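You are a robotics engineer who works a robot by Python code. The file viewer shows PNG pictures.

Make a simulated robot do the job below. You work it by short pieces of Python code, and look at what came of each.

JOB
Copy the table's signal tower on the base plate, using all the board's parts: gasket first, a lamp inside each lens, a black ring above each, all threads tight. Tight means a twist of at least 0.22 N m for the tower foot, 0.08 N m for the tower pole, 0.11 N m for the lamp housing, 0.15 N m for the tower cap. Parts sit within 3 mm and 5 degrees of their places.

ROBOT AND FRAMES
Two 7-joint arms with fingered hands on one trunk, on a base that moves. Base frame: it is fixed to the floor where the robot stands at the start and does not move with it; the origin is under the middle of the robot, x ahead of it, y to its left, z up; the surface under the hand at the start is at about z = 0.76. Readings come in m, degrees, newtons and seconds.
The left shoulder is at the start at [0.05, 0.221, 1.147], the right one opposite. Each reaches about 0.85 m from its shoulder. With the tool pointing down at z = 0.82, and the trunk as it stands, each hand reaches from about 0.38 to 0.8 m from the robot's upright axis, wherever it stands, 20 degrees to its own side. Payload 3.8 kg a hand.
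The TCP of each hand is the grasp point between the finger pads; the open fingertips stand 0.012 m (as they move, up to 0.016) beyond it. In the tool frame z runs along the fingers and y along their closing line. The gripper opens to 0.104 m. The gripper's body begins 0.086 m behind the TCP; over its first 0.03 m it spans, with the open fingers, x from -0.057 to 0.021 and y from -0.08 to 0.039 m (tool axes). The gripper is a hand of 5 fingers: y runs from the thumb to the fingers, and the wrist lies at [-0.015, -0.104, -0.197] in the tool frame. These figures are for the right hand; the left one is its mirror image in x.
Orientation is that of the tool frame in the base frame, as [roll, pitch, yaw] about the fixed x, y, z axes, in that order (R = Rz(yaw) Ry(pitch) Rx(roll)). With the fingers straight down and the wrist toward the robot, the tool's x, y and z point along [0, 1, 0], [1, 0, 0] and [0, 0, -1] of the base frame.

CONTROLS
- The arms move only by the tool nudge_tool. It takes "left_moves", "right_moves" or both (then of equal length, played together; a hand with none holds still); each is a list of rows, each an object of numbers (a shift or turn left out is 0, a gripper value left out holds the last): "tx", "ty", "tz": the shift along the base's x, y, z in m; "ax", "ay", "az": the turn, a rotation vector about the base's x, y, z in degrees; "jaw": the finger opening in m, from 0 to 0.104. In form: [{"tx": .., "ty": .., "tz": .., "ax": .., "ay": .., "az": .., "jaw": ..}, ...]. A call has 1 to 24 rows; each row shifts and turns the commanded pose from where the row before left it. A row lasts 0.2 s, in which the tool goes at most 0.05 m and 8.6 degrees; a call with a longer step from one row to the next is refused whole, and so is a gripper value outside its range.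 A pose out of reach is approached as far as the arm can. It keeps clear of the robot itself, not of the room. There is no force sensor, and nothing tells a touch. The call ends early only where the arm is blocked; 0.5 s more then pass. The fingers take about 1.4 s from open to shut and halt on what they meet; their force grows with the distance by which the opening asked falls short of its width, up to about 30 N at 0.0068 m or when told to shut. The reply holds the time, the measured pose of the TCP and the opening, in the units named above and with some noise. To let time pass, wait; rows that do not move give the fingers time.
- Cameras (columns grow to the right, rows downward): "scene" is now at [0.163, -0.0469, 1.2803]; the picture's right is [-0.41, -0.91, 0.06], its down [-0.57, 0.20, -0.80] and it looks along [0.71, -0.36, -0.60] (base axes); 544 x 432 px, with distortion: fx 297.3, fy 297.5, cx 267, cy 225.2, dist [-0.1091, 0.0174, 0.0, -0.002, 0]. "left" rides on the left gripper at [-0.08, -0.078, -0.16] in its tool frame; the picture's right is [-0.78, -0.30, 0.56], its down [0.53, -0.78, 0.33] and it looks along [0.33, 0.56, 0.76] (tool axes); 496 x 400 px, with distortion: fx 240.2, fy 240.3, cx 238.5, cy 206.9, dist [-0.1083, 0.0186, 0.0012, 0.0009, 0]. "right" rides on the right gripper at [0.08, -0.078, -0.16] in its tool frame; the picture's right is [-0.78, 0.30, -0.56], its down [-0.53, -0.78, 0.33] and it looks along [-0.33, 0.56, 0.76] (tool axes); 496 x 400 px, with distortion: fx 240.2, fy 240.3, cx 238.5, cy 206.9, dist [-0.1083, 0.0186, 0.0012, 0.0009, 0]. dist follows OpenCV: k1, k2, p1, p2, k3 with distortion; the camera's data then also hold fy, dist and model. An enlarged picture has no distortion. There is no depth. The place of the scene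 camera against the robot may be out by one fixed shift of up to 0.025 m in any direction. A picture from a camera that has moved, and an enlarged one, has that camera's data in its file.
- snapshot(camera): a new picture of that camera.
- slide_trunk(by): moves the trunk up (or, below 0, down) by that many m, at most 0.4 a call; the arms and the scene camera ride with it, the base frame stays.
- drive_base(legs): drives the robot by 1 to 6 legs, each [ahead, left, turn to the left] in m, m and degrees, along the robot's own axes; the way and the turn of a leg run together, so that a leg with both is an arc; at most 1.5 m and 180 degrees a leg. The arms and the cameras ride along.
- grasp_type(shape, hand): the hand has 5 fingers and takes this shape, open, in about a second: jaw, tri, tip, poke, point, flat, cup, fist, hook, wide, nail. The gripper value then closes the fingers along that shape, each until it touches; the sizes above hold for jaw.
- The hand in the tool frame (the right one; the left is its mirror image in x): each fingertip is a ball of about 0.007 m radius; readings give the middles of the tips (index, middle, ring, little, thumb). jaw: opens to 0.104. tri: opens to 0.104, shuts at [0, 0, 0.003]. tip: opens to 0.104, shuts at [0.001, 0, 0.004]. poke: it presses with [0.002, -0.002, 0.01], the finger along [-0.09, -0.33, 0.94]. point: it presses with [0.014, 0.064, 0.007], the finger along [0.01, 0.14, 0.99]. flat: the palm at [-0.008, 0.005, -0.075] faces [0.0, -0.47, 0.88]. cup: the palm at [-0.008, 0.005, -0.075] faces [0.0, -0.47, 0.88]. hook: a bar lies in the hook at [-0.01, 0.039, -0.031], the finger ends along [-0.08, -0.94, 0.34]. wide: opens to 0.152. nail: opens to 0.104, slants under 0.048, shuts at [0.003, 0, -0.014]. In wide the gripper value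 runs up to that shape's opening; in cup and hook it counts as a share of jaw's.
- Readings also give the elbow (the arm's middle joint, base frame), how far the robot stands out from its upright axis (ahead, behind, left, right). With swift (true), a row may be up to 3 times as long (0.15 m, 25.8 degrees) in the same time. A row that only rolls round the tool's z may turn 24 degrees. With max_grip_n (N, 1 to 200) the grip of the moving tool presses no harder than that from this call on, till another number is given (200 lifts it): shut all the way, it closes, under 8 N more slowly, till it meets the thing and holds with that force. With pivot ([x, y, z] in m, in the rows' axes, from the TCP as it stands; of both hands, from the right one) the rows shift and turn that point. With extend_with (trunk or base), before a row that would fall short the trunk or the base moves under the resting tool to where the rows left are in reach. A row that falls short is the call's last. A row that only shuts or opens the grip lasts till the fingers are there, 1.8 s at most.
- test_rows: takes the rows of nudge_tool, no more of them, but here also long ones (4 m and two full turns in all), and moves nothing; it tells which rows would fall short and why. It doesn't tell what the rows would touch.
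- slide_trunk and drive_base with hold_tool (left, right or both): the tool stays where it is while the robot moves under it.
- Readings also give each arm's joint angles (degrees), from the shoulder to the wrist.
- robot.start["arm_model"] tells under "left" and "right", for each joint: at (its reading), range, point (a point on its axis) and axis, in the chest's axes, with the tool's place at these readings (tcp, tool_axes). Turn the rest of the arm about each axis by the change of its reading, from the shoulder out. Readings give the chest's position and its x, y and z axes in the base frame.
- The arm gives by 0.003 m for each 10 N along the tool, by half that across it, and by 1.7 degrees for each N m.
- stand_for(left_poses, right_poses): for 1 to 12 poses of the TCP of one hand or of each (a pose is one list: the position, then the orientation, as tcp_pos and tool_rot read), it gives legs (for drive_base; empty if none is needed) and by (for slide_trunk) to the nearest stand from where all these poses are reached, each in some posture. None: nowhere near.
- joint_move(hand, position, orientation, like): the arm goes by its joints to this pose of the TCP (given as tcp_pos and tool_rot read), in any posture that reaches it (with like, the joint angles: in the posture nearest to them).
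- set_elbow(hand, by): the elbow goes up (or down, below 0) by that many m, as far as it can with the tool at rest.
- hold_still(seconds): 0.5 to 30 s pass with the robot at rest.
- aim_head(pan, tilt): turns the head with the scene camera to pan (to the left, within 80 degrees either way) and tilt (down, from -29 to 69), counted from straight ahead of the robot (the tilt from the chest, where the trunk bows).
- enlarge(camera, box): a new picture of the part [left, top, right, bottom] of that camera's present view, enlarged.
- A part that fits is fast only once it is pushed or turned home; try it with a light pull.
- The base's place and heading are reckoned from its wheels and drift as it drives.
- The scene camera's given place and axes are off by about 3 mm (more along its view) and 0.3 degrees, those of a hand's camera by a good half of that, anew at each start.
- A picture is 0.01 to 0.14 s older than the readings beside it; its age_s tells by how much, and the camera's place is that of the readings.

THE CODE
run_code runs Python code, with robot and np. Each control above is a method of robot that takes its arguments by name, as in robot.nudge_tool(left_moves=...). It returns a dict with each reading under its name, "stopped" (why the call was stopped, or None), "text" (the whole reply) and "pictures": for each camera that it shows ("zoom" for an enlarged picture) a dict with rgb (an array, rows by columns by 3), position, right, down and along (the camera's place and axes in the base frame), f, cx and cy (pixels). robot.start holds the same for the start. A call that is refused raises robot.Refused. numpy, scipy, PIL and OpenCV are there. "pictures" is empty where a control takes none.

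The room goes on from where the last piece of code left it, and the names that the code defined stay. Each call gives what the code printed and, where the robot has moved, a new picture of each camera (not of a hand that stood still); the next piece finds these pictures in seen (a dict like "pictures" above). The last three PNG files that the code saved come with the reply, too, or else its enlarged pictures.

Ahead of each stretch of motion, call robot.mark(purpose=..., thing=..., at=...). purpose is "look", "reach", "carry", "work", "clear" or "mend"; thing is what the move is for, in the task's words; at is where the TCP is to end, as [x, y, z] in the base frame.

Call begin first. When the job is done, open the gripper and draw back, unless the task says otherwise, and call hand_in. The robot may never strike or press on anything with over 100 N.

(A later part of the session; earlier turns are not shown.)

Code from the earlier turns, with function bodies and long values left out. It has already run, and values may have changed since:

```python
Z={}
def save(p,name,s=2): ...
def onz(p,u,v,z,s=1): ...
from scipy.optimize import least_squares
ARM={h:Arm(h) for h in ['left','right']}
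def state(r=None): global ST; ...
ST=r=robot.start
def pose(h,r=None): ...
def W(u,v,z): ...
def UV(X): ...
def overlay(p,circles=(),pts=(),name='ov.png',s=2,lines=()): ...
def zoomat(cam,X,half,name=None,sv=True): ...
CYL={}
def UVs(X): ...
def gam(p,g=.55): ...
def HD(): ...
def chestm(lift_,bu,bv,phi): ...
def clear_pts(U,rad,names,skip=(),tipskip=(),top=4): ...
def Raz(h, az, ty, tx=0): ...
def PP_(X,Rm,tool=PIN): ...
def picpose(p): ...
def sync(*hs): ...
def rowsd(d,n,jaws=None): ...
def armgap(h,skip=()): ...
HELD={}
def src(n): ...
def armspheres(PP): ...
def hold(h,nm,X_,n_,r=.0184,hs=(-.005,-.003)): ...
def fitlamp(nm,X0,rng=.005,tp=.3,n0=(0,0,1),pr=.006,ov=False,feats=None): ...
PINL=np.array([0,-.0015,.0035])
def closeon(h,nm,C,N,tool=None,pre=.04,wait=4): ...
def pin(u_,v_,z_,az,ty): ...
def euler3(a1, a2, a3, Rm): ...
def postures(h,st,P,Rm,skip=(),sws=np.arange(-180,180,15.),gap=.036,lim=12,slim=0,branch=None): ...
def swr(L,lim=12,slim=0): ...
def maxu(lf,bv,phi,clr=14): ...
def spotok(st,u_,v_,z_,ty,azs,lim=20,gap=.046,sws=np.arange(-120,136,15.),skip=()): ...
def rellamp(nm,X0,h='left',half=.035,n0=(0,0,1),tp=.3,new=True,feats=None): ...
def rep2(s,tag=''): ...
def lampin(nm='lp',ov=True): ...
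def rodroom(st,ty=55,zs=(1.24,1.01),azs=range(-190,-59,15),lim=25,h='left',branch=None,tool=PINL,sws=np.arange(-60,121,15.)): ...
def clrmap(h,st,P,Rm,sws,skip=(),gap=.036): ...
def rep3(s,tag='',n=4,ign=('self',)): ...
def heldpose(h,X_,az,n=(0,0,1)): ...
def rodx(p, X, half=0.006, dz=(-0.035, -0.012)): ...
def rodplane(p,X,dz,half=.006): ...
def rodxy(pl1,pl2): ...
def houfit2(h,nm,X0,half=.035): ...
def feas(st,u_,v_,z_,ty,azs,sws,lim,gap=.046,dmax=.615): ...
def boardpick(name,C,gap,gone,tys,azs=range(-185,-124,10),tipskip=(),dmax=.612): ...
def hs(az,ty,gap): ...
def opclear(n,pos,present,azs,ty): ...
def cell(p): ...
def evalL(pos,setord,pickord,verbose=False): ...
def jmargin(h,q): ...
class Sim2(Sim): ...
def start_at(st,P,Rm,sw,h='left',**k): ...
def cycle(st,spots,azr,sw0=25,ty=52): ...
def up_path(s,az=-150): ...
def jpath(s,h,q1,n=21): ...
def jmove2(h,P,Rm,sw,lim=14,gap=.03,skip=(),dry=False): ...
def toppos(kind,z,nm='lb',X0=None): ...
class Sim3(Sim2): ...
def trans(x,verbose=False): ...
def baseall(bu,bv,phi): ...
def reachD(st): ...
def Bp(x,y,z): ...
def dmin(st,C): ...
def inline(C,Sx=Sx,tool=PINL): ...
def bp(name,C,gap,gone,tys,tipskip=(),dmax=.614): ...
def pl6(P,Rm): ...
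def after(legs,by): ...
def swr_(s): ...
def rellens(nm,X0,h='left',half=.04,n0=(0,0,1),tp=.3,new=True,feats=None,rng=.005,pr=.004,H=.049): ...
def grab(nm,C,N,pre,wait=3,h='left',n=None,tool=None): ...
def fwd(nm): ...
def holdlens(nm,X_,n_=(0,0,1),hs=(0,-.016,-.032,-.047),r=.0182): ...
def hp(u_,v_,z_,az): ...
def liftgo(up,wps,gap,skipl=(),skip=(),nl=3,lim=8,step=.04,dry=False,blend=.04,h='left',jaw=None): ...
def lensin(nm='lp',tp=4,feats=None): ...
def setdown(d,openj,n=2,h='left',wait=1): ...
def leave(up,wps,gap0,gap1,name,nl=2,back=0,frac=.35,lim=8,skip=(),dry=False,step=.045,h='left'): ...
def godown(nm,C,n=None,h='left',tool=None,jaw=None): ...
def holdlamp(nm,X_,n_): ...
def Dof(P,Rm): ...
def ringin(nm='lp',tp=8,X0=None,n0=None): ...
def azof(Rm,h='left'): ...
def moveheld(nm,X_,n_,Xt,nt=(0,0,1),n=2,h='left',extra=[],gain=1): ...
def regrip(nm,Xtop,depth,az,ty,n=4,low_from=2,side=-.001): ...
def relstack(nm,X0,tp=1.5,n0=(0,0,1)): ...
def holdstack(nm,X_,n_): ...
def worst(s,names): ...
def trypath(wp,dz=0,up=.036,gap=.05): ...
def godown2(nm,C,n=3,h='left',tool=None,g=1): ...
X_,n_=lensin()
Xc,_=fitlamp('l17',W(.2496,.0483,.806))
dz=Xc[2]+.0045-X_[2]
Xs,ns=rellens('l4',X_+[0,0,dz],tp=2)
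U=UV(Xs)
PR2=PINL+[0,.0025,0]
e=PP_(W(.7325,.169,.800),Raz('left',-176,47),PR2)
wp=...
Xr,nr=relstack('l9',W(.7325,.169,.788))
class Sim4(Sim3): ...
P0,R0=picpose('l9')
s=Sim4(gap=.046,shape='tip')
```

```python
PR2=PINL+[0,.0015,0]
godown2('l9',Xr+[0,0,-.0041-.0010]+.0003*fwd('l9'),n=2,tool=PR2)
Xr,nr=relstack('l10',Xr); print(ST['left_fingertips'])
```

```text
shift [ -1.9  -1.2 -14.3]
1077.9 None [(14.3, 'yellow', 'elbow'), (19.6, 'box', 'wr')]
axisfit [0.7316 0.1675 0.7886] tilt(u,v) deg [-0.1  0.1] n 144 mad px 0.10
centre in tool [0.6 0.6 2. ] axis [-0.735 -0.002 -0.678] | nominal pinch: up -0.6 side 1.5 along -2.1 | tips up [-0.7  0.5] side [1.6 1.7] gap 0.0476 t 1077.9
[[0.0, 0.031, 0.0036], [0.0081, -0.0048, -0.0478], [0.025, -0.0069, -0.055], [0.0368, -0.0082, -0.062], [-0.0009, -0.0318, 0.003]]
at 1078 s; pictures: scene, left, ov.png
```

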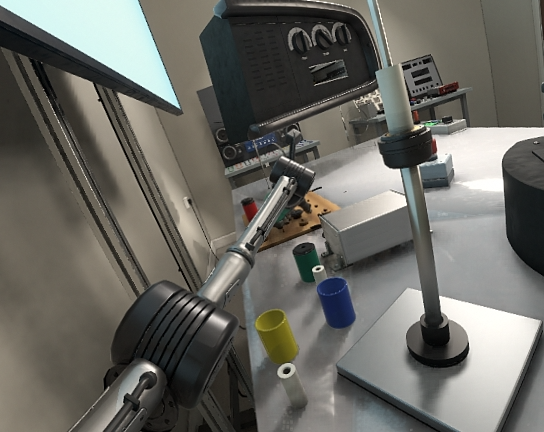

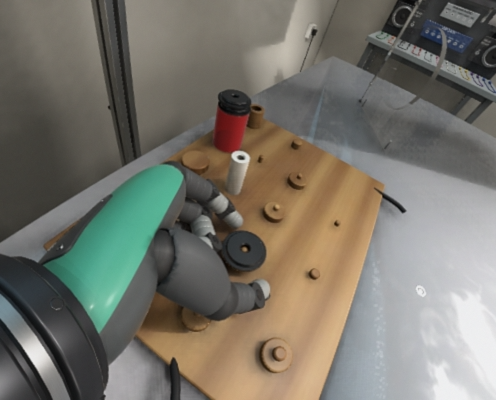

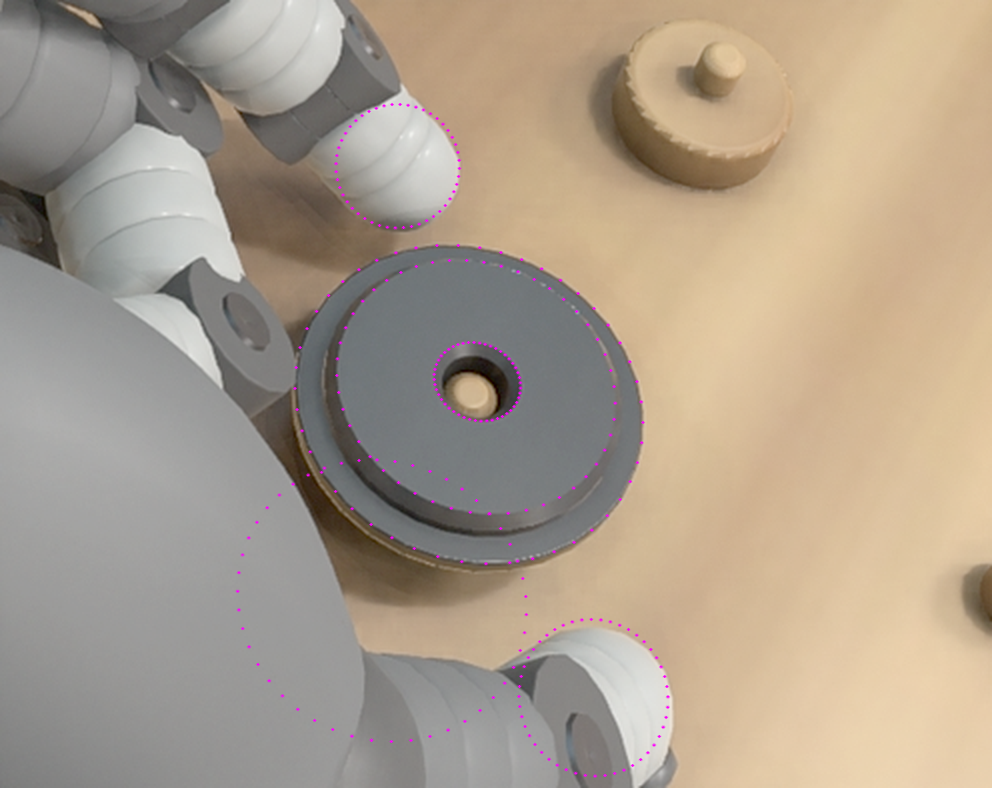

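```python
closeon('left','l10',Xr+[0,0,-.0041-.0014]+.0002*fwd('l10'),2,tool=PINL+[0,.001,0],pre=.043,wait=4)
Xr2,nr2=relstack('l11',Xr,tp=5)
```

```text
shift [ 0.6  1.6 -0.8]
1079.7 0.0319 [[-0.0002, 0.0231, 0.0044], [-0.0014, -0.0251, 0.0032], [0.0078, -0.004, -0.0498]] None
axisfit [0.7307 0.1712 0.7877] tilt(u,v) deg [-0.2 -0.2] n 147 mad px 0.17
centre in tool [-0.8 -2.3  3.3] axis [-0.731 -0.001 -0.682] | nominal pinch: up -0.8 side -0.4 along 0.8 | tips up [-1.3  0.5] side [0.4 0.3] gap 0.0319 t 1079.7
at 1080 s; pictures: scene, left, ov.png
```

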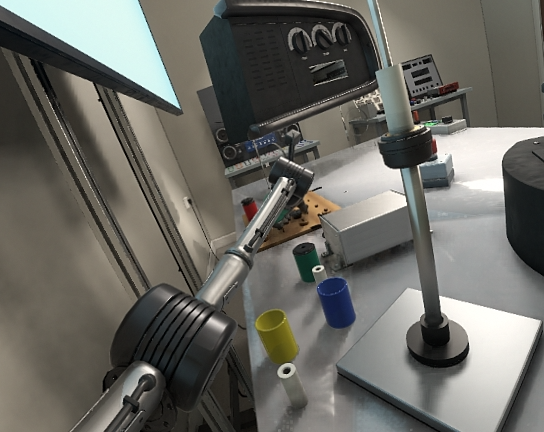

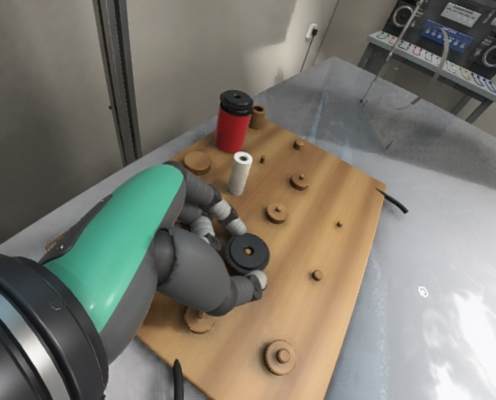

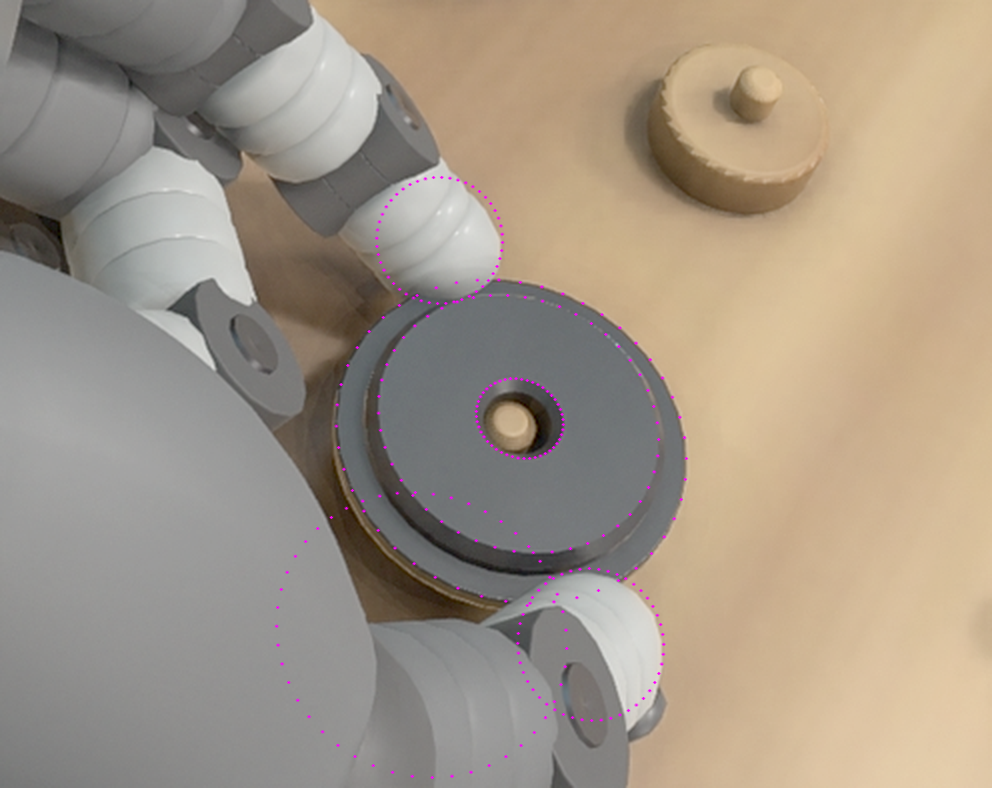

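```python
hold('left','l11',Xr2,nr2,hs=(-.003,-.005)); CYL.pop('ring2',None)
robot.mark(purpose='carry',thing='black ring',at=W(.3216,.0463,.811).round(3).tolist())
state(robot.nudge_tool(left_moves=rowsd(np.array([0,0,.006]),1)))
X_,n_=ringin()
hold('left','lp',X_,n_,hs=(-.003,-.005))
for wp in ([hp(.70,.125,.835,-170),hp(.62,.075,.85,-155),hp(.47,.065,.852,-114),hp(.34,.05,.842,-84),hp(.3216,.0463,.830,-80)],):
    s=Sim4(held=HELD,gap=.033,shape='tip',skip=('rpeg2','ped2')); P0,R0=pose('left'); s.arms('u',left=[(P0+[0,0,.014],R0)]); s.arms('go',blend=.04,left=wp); s.arep(); rep3(s,n=6)
```

```text
axisfit [0.7312 0.1717 0.7963] tilt(u,v) deg [0.2 0.5] n 148 mad px 0.09
centre in tool [-1.2 -3.   2.4] axis [-0.741 -0.006 -0.671] | nominal pinch: up -1.6 side -0.0 along 1.5 | tips up [-2.2 -0.2] side [0.1 0.7] gap 0.0321 t 1080.4
   arm: [(16.8, 'yellow', 'elbow', 'u'), (29.8, 'lampa', 'elbow', 'u'), (30.8, 'table', 'elbow', 'u'), (32.8, 'box', 'wr', 'u')] sw (35.9, 51.3) jm (21, np.int64(4))
 err 0.0001 [(4.9, 'lpeg2', 'l', 'ring'), (6.0, 'yellow', 'l', 'tip'), (7.4, 'lpeg1', 'l', 'little'), (8.0, 'board', 'l', 'tip'), (12.8, 'boss1', 'l', 'little'), (26.8, 'wall', '', 'base')] self {'l': 170.0, 'r': 14.0} sw 35.9 14.9
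at 1080 s; pictures: scene, left, ov.png
```

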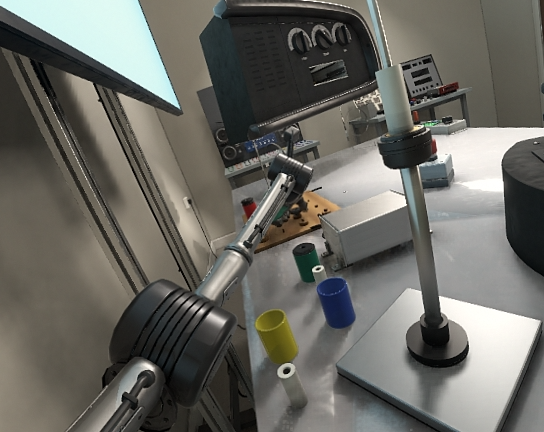

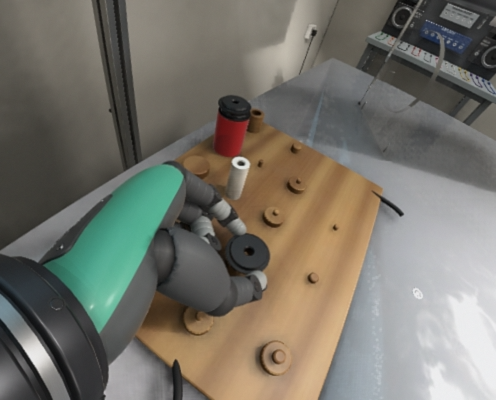

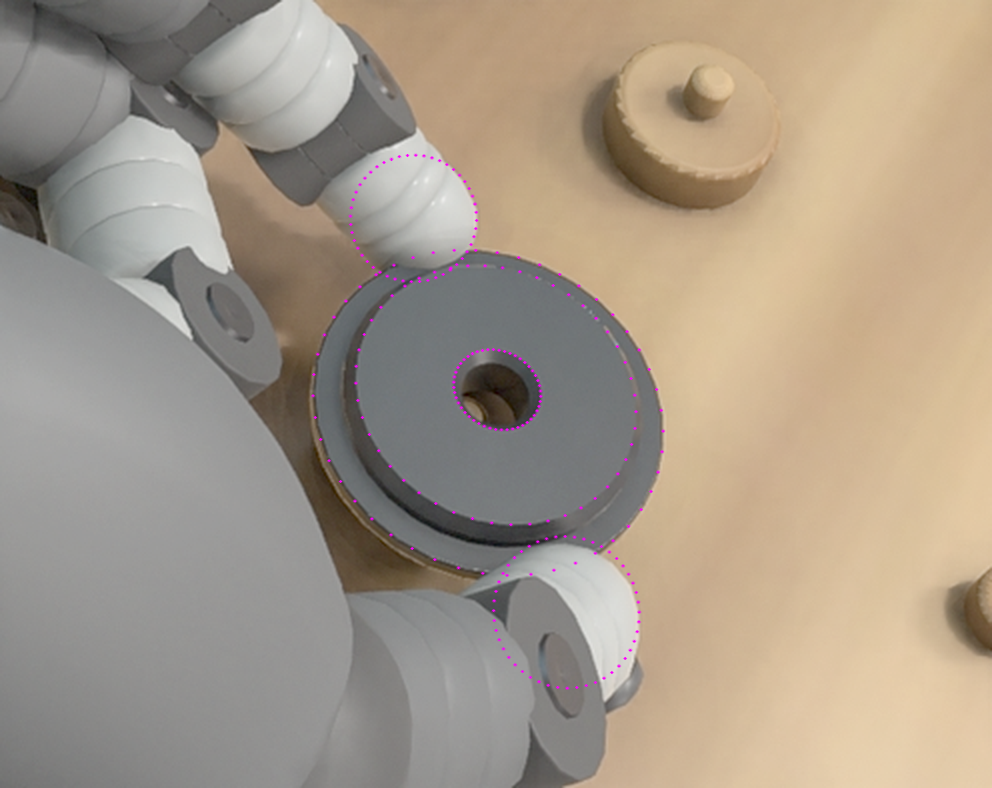

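```python
liftgo(.014,wp,.033,skipl=('rpeg2','ped2','board'),nl=2,lim=4,step=.042)
X_,n_=ringin(); save(gam('lp'),'a.png')
```

```text
rows 18 lift [(4.9, 'lpeg2', 'ring'), (7.4, 'lpeg1', 'little')] go [(6.0, 'yellow', 'tip'), (22.1, 'lpeg1', 'little'), (23.2, 'rpeg2', 'held')] err 0.0001 q [ 37.  50.  34. 123.  94. -89.  41.] jm 21.0 sw 35.9 
   [0.3208 0.0457 0.8257] q [32.8, 51.8, 35.2, 124.0, 95.4, -86.1, 40.9] gap 0.0323 (39.4, 0.258) [(42.6, 'wall', 'elbow'), (82.8, 'postA', 'wr')] 1084.3
axisfit [0.3181 0.0465 0.8294] tilt(u,v) deg [-0.4 -0.7] n 142 mad px 0.08
centre in tool [-1.  -2.9  3.1] axis [-0.739 -0.015 -0.674] | nominal pinch: up -1.0 side -0.4 along 1.4 | tips up [-1.8  0.6] side [-0.2  0.3] gap 0.0323 t 1084.3
at 1084 s; pictures: scene, left, ov.png, a.png
```

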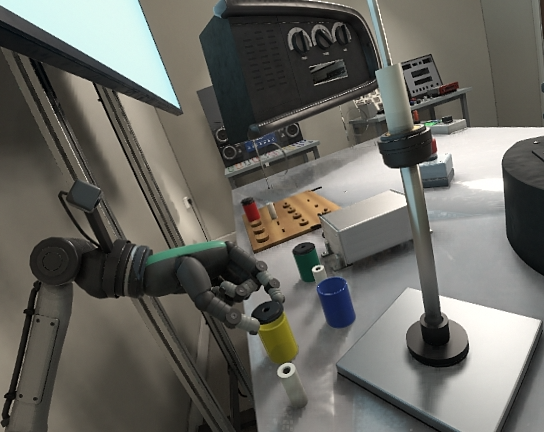

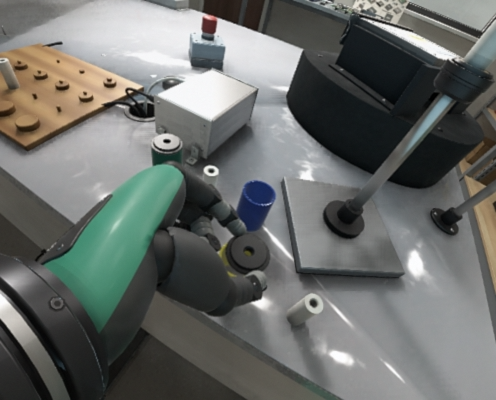

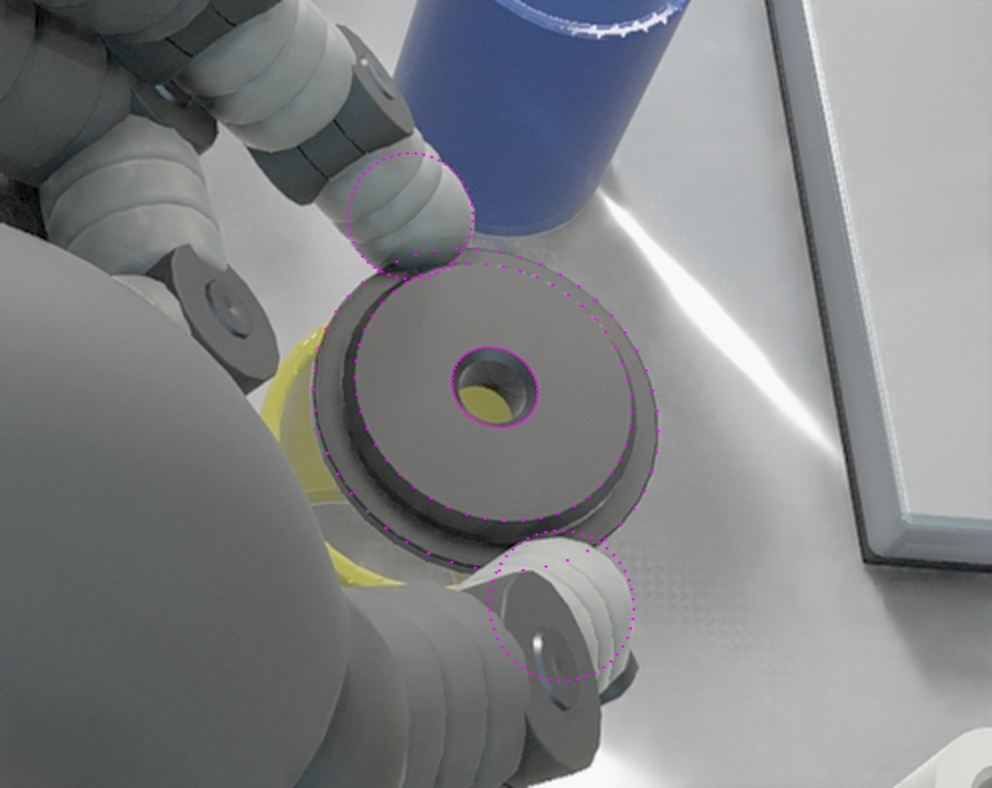

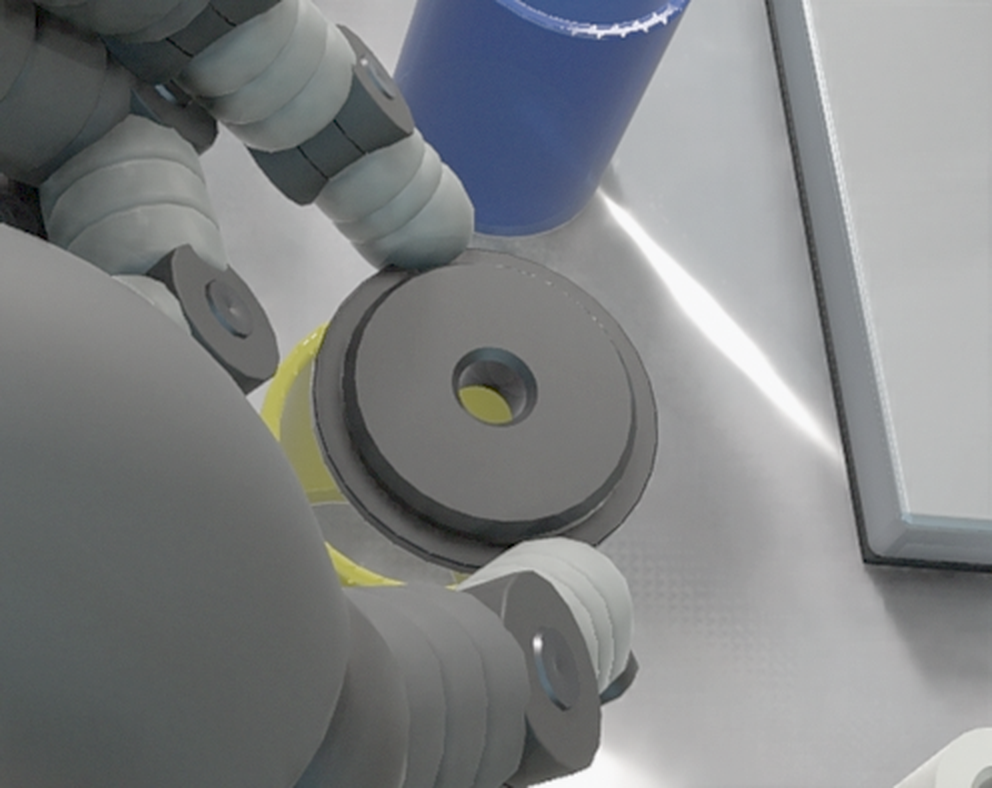

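```python
zoomat('left',W(.2496,.0483,.806),.035,'l17',sv=False); Xc,_=fitlamp('l17',W(.2496,.0483,.806))
Xy0=W(*(UV(Xc)+[.0724,-.0016,.0047])); print('by lamp',UV(Xy0))
def rimfit(nm,pts,X0):
    p=Z[nm]; Q=[(onz(p,c/2-.25,r_/2-.25,X0[2]),R_) for c,r_,R_ in pts]
    s=least_squares(lambda x:[(np.linalg.norm(q[:2]-x)-R_)*1000 for q,R_ in Q],X0[:2]); print('rimfit',UV(np.r_[s.x,X0[2]]),s.fun.round(2)); return np.r_[s.x,X0[2]]
Xy1=rimfit('lp',[(322,327,.0182),(282,365,.0182),(263,405,.0182),(330,544,.0162),(365,570,.0162),(400,583,.0162)],Xy0)
overlay(gam('lp'),circles=[(Xy1,.0182),(Xy1,.0162)]); print('ring seat',UV(X_-n_*.0052))
```

```text
axisfit [0.2494 0.0482 0.8063] tilt(u,v) deg [-0.1 -0.1] n 125 mad px 0.12
by lamp [0.3218 0.0466 0.811 ]
rimfit [0.3221 0.0467 0.811 ] [-0.12  0.    0.16 -0.17  0.03  0.04]
ring seat [0.3181 0.0466 0.8242]
at 1084 s; pictures: ov.png
```

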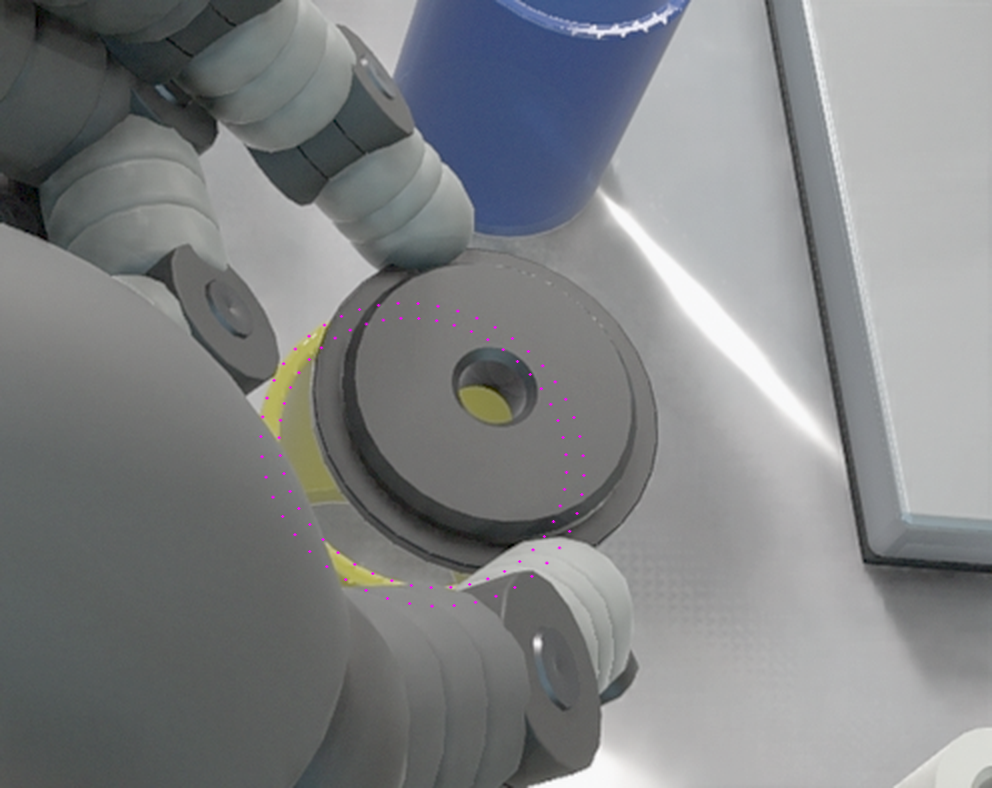

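```python
Xy=(Xy0+Xy1)/2; offY=UV(Xy)-UV(Xc)
moveheld('lp',X_,n_,Xy+[0,0,.0052+.005])
X_,n_=ringin(); zoomat('left',W(.2496,.0483,.806),.035,'l17',sv=False); Xc,_=fitlamp('l17',W(.2496,.0483,.806)); Xy=W(*(UV(Xc)+offY)); print('ring-lens',((UV(X_-n_*.0052)-UV(Xy))*1000).round(1))
overlay(gam('lp'),circles=[(Xy,.0182),(Xy,.0162)])
```

```text
1085.1 gap 0.0323 None
axisfit [0.3214 0.0467 0.8199] tilt(u,v) deg [0.3 0.3] n 140 mad px 0.09
centre in tool [-1.1 -3.   3. ] axis [-0.738 -0.014 -0.674] | nominal pinch: up -1.1 side -0.4 along 1.5 | tips up [-1.8  0.4] side [-0.2  0.3] gap 0.0323 t 1085.1
axisfit [0.2487 0.0469 0.8055] tilt(u,v) deg [-0.1  0.1] n 129 mad px 0.14
ring-lens [0.1 1.3 4.4]
at 1085 s; pictures: scene, left, ov.png
```

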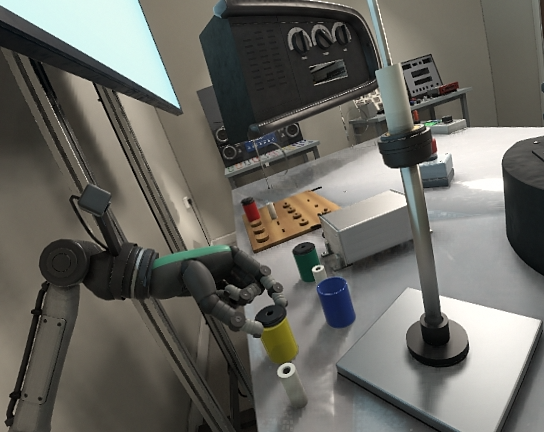

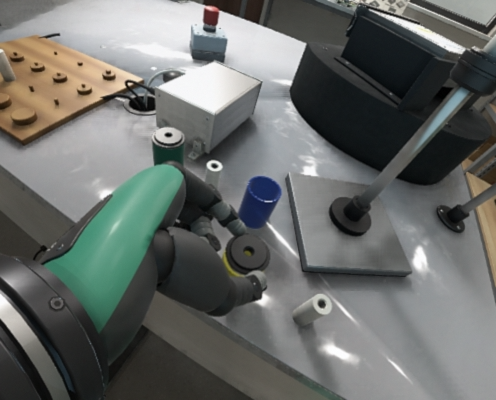

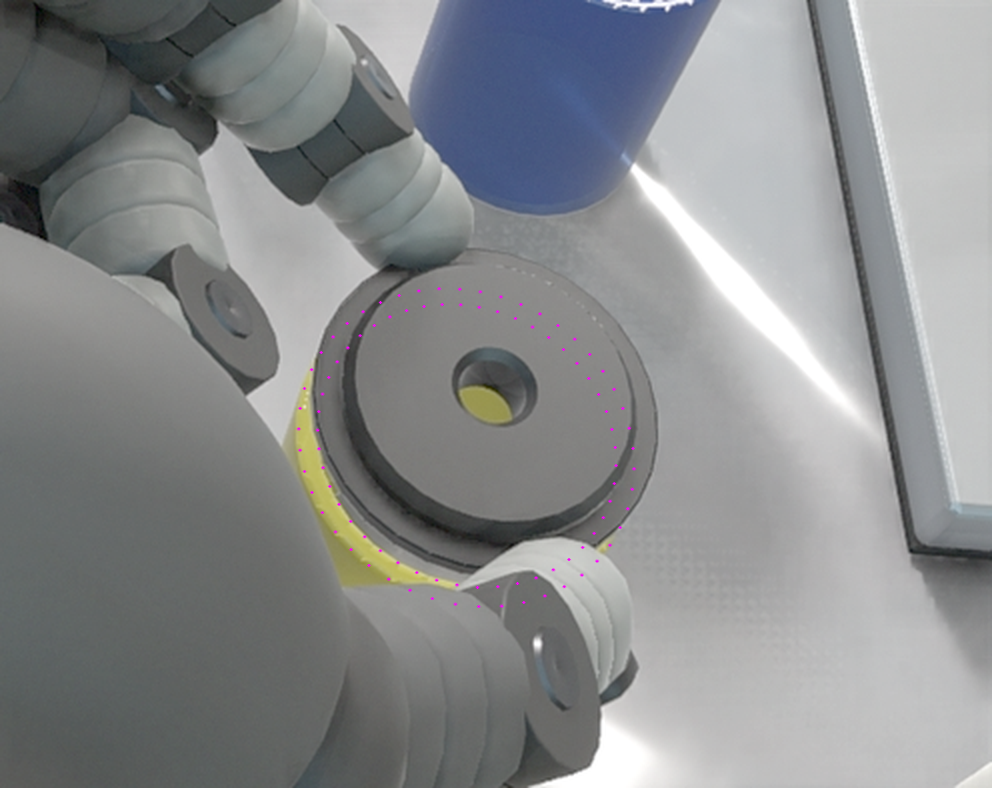

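```python
d=Xy-(X_-n_*.0052)+[0,0,.0003]; print(d)
setdown(d,.047,n=1)
Xr,nr=relstack('l18',Xy+[0,0,.0052],tp=5); zoomat('left',W(.2496,.0483,.806),.035,'l17',sv=False); Xc,_=fitlamp('l17',W(.2496,.0483,.806)); print('ring-lens',((UV(Xr-nr*.0052)-UV(Xc)-offY)*1000).round(1))
zoomat('scene',Xr,.045,'s2')
```

```text
[ 0.0006  0.0012 -0.0041]
1086.8 gap 0.0466 [0.3255 0.0447 0.8145] None
axisfit [0.3224 0.0465 0.8172] tilt(u,v) deg [ 0.2 -0.4] n 141 mad px 0.09
centre in tool [-1.1 -3.   3.1] axis [-0.734 -0.023 -0.679] | nominal pinch: up -1.1 side -0.5 along 1.5 | tips up [-2.3 -0.1] side [-0.4 -0.6] gap 0.0466 t 1086.8
axisfit [0.2493 0.0484 0.8063] tilt(u,v) deg [-0.  0.] n 126 mad px 0.10
ring-lens [ 0.6 -0.3  1. ]
at 1087 s; pictures: scene, left, ov.png, s2.png
```

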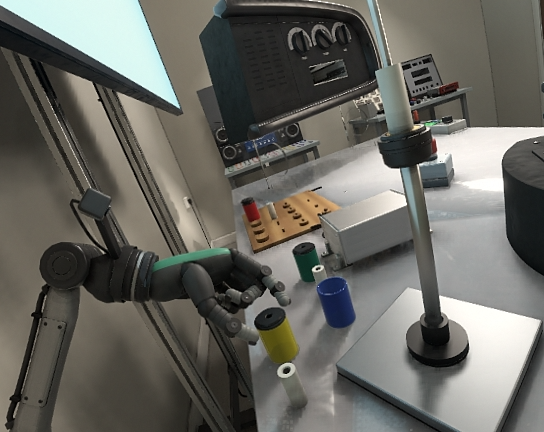

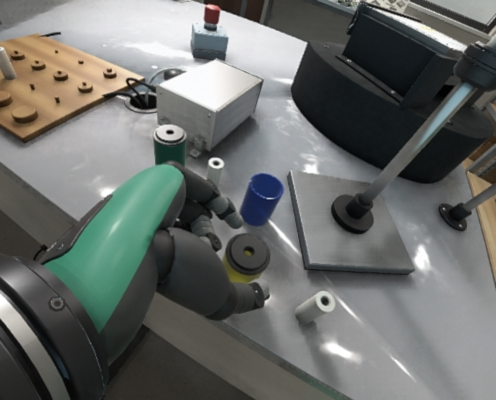

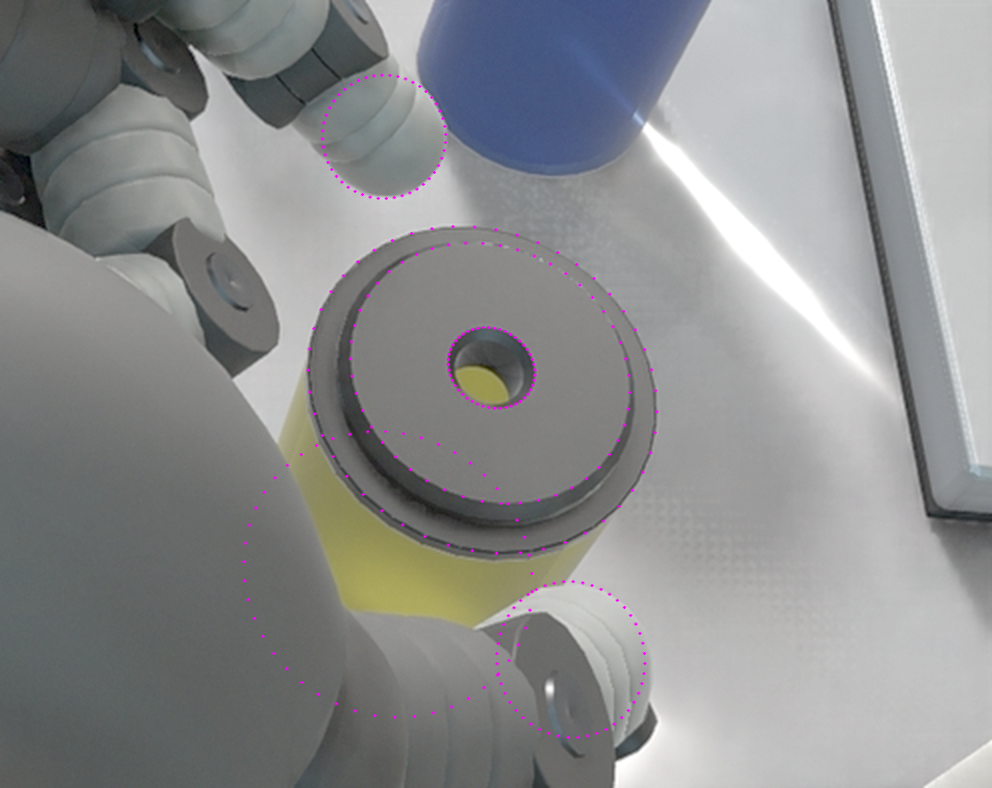

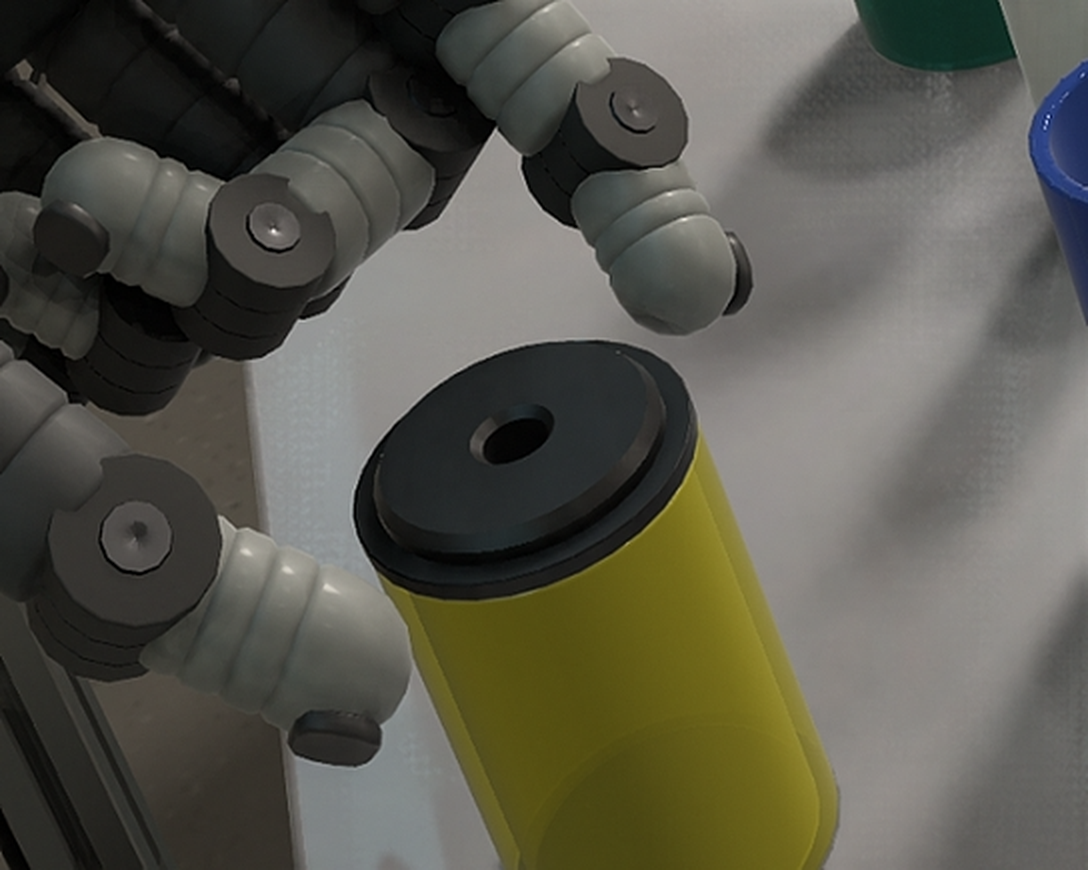

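```python
U=UV(Xr); CYL['yellow']=(U[0],U[1],.0185,.76,.8175); sync('left'); CYL['lamp3']=(.7906,.1186,.0085,.772,.817); CYL['red']=(.8487,.068,.0183,.772,.823)
for k in ('boss1','boss2','boss3'): c=list(CYL[k]); c[4]=.7845; CYL[k]=tuple(c)
P0,R0=pose('left')
for az,ty in ((-165,60),(-168,60),(-162,60),(-165,58)):
    wpL=[pin(.38,.05,.845,-92,48),pin(.50,.06,.855,-122,52),pin(.68,.085,.85,-158,ty),pin(.7906,.1186,.832,az,ty)]
    s=Sim4(gap=.047,shape='tip',skip=()); s.arms('u',left=[(P0+[0,0,.024],R0)]); s.worst={}; s.gap=.03; s.arms('go',blend=.04,left=wpL); s.arep(); s.skip=('lamp3','lpeg3'); s.worst={}; s.arms('d',left=[pin(.7906,.1186,.807,az,ty)]); s.arep(); rep3(s,str((az,ty,Dof(*wpL[-1]),Dof(*pin(.7906,.1186,.807,az,ty)))))
print(CYL['cap'])
```

```text
arm: [(33.3, 'wall', 'elbow', 'go'), (48.0, 'postA', 'wr', 'go'), (49.9, 'yellow', 'elbow', 'go'), (55.2, 'table', 'elbow', 'go')] sw (33.8, 57.7) jm (21, np.int64(4))
   arm: [(47.9, 'table', 'elbow', 'd'), (50.0, 'yellow', 'elbow', 'd'), (71.8, 'lampa', 'elbow', 'd'), (78.8, 'board', 'wr', 'd')] sw (33.8, 57.7) jm (21, np.int64(4))
(-165, 60, 0.615, 0.613) err 0.0002 [(5.5, 'boss2', 'l', 'little'), (6.1, 'boss3', 'l', 'little'), (13.4, 'board', 'l', 'little'), (17.6, 'st1', 'l', 'index')] self {'l': 190.7, 'r': 14.0} sw 35.1 14.7
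   arm: [(33.3, 'wall', 'elbow', 'go'), (44.6, 'yellow', 'elbow', 'go'), (48.0, 'postA', 'wr', 'go'), (53.2, 'table', 'elbow', 'go')] sw (34.1, 57.7) jm (21, np.int64(4))
   arm: [(44.4, 'yellow', 'elbow', 'd'), (44.9, 'table', 'elbow', 'd'), (65.6, 'lampa', 'elbow', 'd'), (74.6, 'green', 'fore', 'd')] sw (34.1, 57.7) jm (21, np.int64(4))
(-168, 60, 0.616, 0.615) err 0.0002 [(4.5, 'boss2', 'l', 'little'), (7.9, 'boss3', 'l', 'little'), (13.4, 'board', 'l', 'little'), (19.0, 'st1', 'l', 'index')] self {'l': 187.5, 'r': 14.0} sw 35.4 14.7
   arm: [(33.3, 'wall', 'elbow', 'go'), (48.0, 'postA', 'wr', 'go'), (54.8, 'yellow', 'elbow', 'go'), (58.0, 'table', 'elbow', 'go')] sw (33.4, 57.7) jm (21, np.int64(4))
   arm: [(51.2, 'table', 'elbow', 'd'), (55.0, 'yellow', 'elbow', 'd'), (77.2, 'lampa', 'elbow', 'd'), (78.0, 'board', 'wr', 'd')] sw (33.4, 57.7) jm (21, np.int64(4))
(-162, 60, 0.614, 0.613) err 0.0002 [(4.6, 'boss3', 'l', 'little'), (6.9, 'boss2', 'l', 'little'), (13.4, 'board', 'l', 'little'), (16.0, 'st1', 'l', 'index')] self {'l': 193.3, 'r': 14.0} sw 34.8 14.7
   arm: [(33.3, 'wall', 'elbow', 'go'), (47.9, 'postA', 'wr', 'go'), (48.7, 'yellow', 'elbow', 'go'), (60.1, 'table', 'elbow', 'go')] sw (33.8, 58.2) jm (21, np.int64(4))
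   arm: [(47.7, 'yellow', 'elbow', 'd'), (51.2, 'table', 'elbow', 'd'), (69.6, 'lampa', 'elbow', 'd'), (83.3, 'boss1', 'wr', 'd')] sw (33.8, 58.2) jm (21, np.int64(4))
(-165, 58, 0.618, 0.616) err 0.0002 [(7.3, 'boss2', 'l', 'little'), (7.7, 'boss3', 'l', 'little'), (15.5, 'board', 'l', 'little'), (17.2, 'st1', 'l', 'index')] self {'l': 187.6, 'r': 14.0} sw 35.2 14.7
(np.float64(0.6155744658141837), np.float64(0.32296417009549183), 0.0185, 0.7605, 0.7749999999999999)
at 1087 s; pictures: none, as the robot has not moved
```

```python
best=None
for w in ([pin(.38,.05,.845,-92,48),pin(.50,.06,.855,-122,52),pin(.68,.085,.85,-158,60)],
          [pin(.39,.045,.836,-86,48),pin(.50,.05,.843,-116,52),pin(.68,.085,.85,-158,60)],
          [pin(.39,.04,.836,-92,52),pin(.50,.045,.843,-120,57),pin(.68,.085,.85,-158,60)],
          [pin(.39,.035,.836,-96,54),pin(.50,.04,.843,-124,60),pin(.68,.085,.85,-158,60)]):
    w=w+[pin(.7906,.1186,.832,-165,60)]
    s=Sim4(gap=.047,shape='tip',skip=()); s.arms('u',left=[(P0+[0,0,.024],R0)]); s.aw={}; s.gap=.03; s.arms('go',blend=.04,left=w); m=min(s.aw[k][0] for k in('wall','postA')); s.arep()
    if best is None or m>best[0]: best=(m,w)
robot.mark(purpose='reach',thing='lamp',at=W(.7906,.1186,.807).round(3).tolist())
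leave(.024,best[1],.047,.028,('yellow',),back=.003,lim=6)
Xl,nl_=rellamp('l5',W(.7906,.1186,.8165))
```

```text
arm: [(33.3, 'wall', 'elbow', 'go'), (48.0, 'postA', 'wr', 'go'), (49.9, 'yellow', 'elbow', 'go'), (55.2, 'table', 'elbow', 'go')] sw (33.8, 57.7) jm (21, np.int64(4))
   arm: [(26.7, 'postA', 'wr', 'go'), (37.3, 'wall', 'elbow', 'go'), (48.7, 'yellow', 'elbow', 'go'), (53.8, 'table', 'elbow', 'go')] sw (32.3, 54.2) jm (21, np.int64(4))
   arm: [(36.8, 'postA', 'wr', 'go'), (40.8, 'wall', 'elbow', 'go'), (47.8, 'yellow', 'elbow', 'go'), (52.8, 'table', 'elbow', 'go')] sw (31.1, 50.7) jm (21, np.int64(4))
   arm: [(41.8, 'wall', 'elbow', 'go'), (45.1, 'postA', 'wr', 'go'), (47.1, 'yellow', 'elbow', 'go'), (52.1, 'table', 'elbow', 'go')] sw (30.3, 48.3) jm (21, np.int64(4))
rows 17 lift [(33.4, 'blue', 'tip'), (41.9, 'wall', 'elbow')] go [(11.7, 'yellow', 'tip'), (14.0, 'st2', 'index'), (16.3, 'st1', 'index')] err 0.0002 q [109.  30. -25.  31.   0. -47. 104.] jm 53.0 sw 30.3 
   [0.7925 0.1128 0.8333] q [110.6, 29.1, -22.6, 27.0, -2.2, -44.9, 102.6] gap 0.0287 (27.3, 0.043) [(43.2, 'yellow', 'elbow'), (52.1, 'table', 'elbow')] 1090.6
axisfit [0.79   0.1184 0.8163] tilt(u,v) deg [0.1 0. ] n 111 mad px 0.10
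top in tool [15.3 -6.7  9.3] axis [-0.865  0.007 -0.501] | nominal pinch: up 16.2 side 2.6 along 5.2 | tips up [16.  16.1] side [2.8 1.9] gap 0.0287 t 1090.6
at 1091 s; pictures: scene, left, ov.png
```

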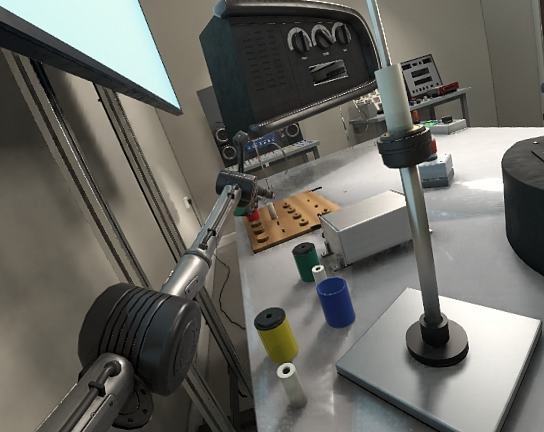

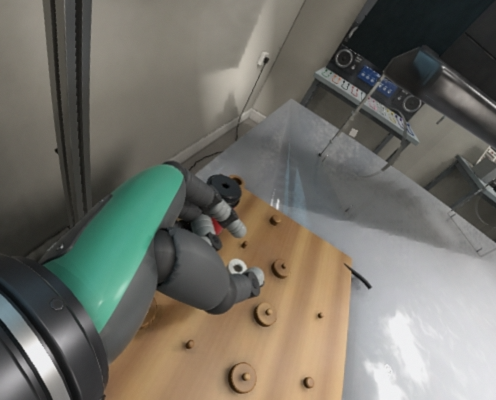

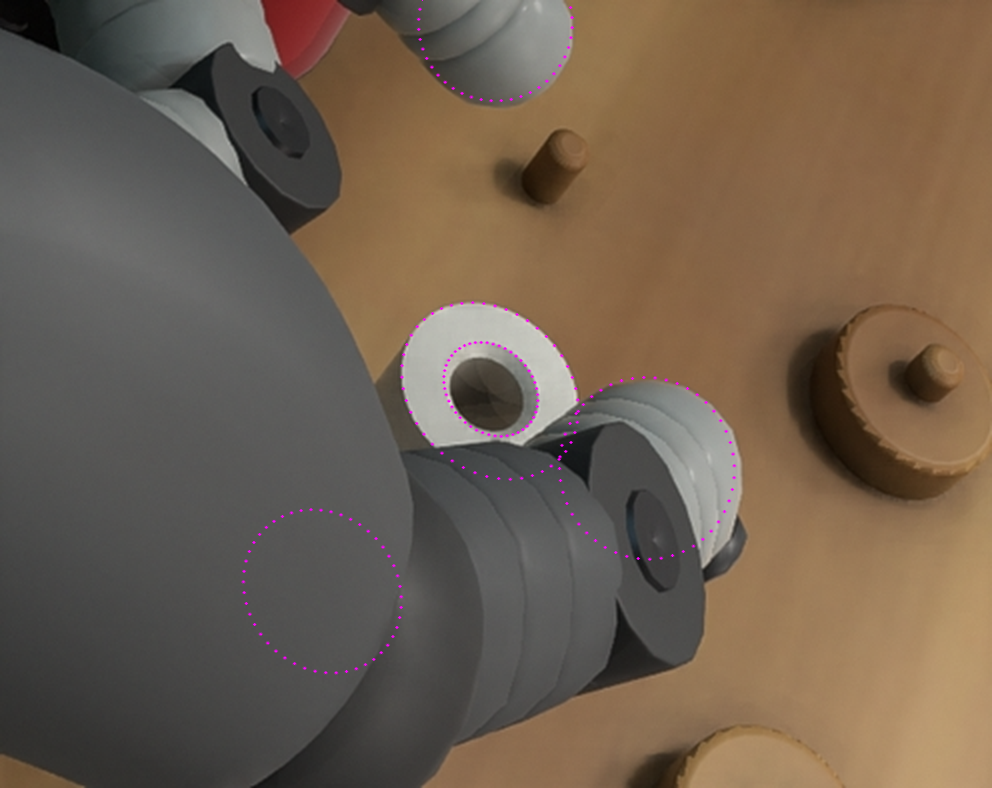

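```python
P_,R_=picpose('l5'); d=Xl+[0,0,-.0095]+.0003*fwd('l5')-(P_+R_@PINL); print(d)
rows=[dict(tx=float(d[0]),ty=float(d[1]),tz=-.003)]+rowsd(np.array([0,0,d[2]+.003]),2)
state(robot.nudge_tool(left_moves=rows)); print(ST['stopped'],armgap('left'))
Xl,nl_=rellamp('l6',Xl)
```

```text
[-0.0055  0.001  -0.0257]
None [(37.7, 'table', 'elbow'), (45.9, 'yellow', 'elbow')]
axisfit [0.7881 0.1181 0.8158] tilt(u,v) deg [0.1 0. ] n 140 mad px 0.11
top in tool [-9.   0.8 -2. ] axis [-0.864  0.006 -0.503] | nominal pinch: up -10.6 side 0.2 along -2.3 | tips up [-10.8 -10.7] side [ 0.5 -0.4] gap 0.0287 t 1091.9
at 1092 s; pictures: scene, left, ov.png
```

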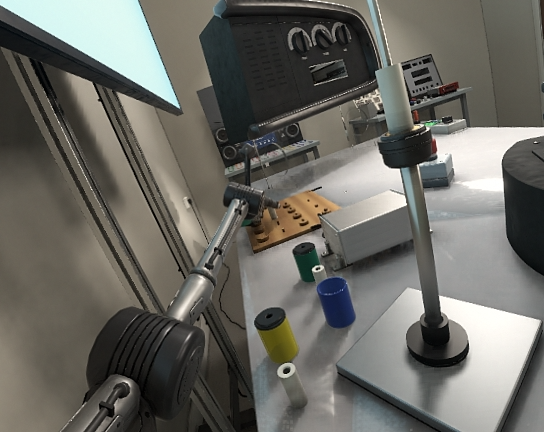

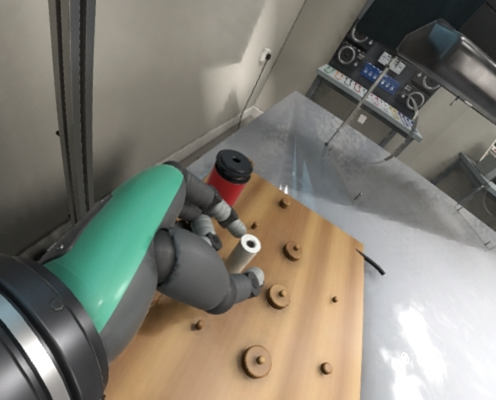

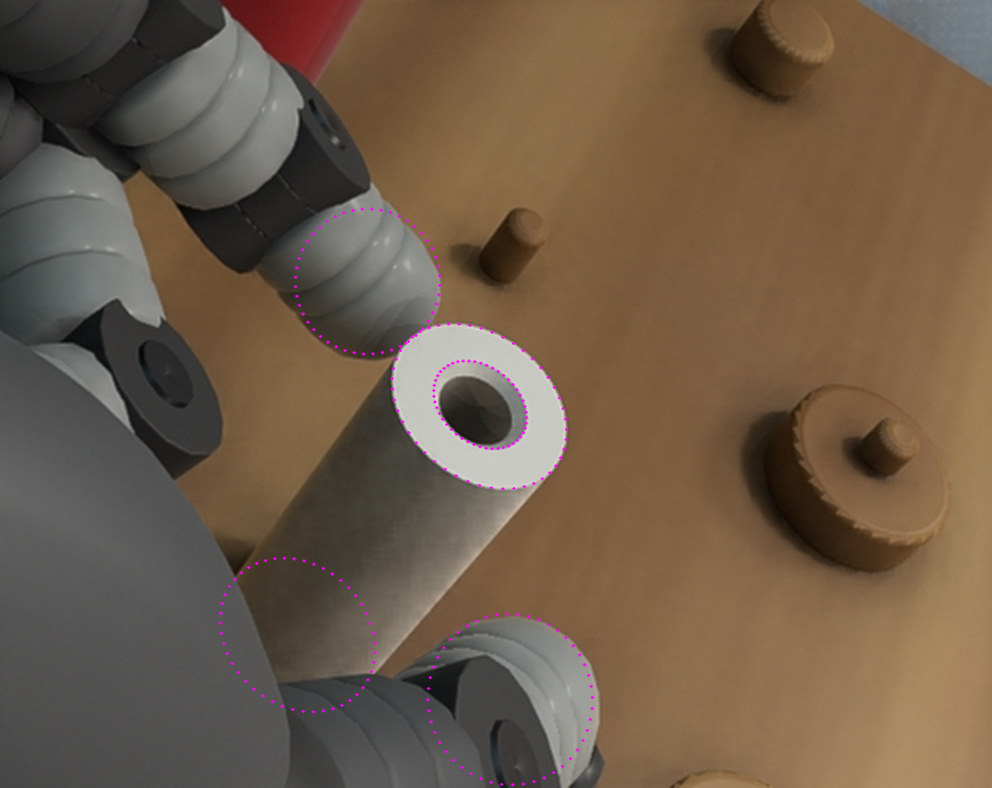

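```python
PLAMP=PINL+[0,.0012,0]
closeon('left','l6',Xl+[0,0,-.0106]+.0007*fwd('l6'),3,tool=PLAMP,pre=.024,wait=3)
Xl2,nl2=rellamp('l7',Xl,tp=2); holdlamp('l7',Xl2,nl2); CYL.pop('lamp3',None)
wp=[hp(.68,.085,.85,-158),hp(.52,.048,.845,-124),hp(.42,.045,.828,-97),hp(.39,.046,.816,-90)]
s=Sim4(held=HELD,gap=.018,shape='tip',skip=('lpeg3',)); P0,R0=pose('left'); s.arms('u',left=[(P0+[0,0,.024],R0)]); s.worst={}; s.arms('go',blend=.04,left=wp); s.gap=.032; s.arms('d',left=[hp(.39,.046,.8065,-90)]); s.arep(); print(worst(s,('wall','postA','green','lampc','lampa','blue','yellow','table')))
```

```text
shift [ 1.1 -0.2 -0. ]
1093.8 0.0093 [[-0.001, 0.0116, 0.0034], [0.0002, -0.015, 0.0029], [0.008, -0.0047, -0.053]] None
axisfit [0.7883 0.1227 0.816 ] tilt(u,v) deg [-1.1  5.1] n 136 mad px 0.12
top in tool [-10.   -3.3  -0.1] axis [-0.886 -0.071 -0.458] | nominal pinch: up -10.7 side -1.4 along 1.8 | tips up [-10.7  -9.6] side [-1. -2.] gap 0.0093 t 1093.8
   arm: [(29.5, 'postA', 'wr', 'go'), (40.9, 'table', 'elbow', 'u'), (44.6, 'yellow', 'elbow', 'u'), (49.7, 'wall', 'elbow', 'go')] sw (27.9, 43.2) jm (28, np.int64(4))
{'table': (2.5, 'held'), 'postA': (24.8, 'wrist'), 'wall': (49.7, 'elbow'), 'green': (49.0, 'tip'), 'yellow': (25.4, 'tip')}
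at 1094 s; pictures: scene, left, ov.png
```

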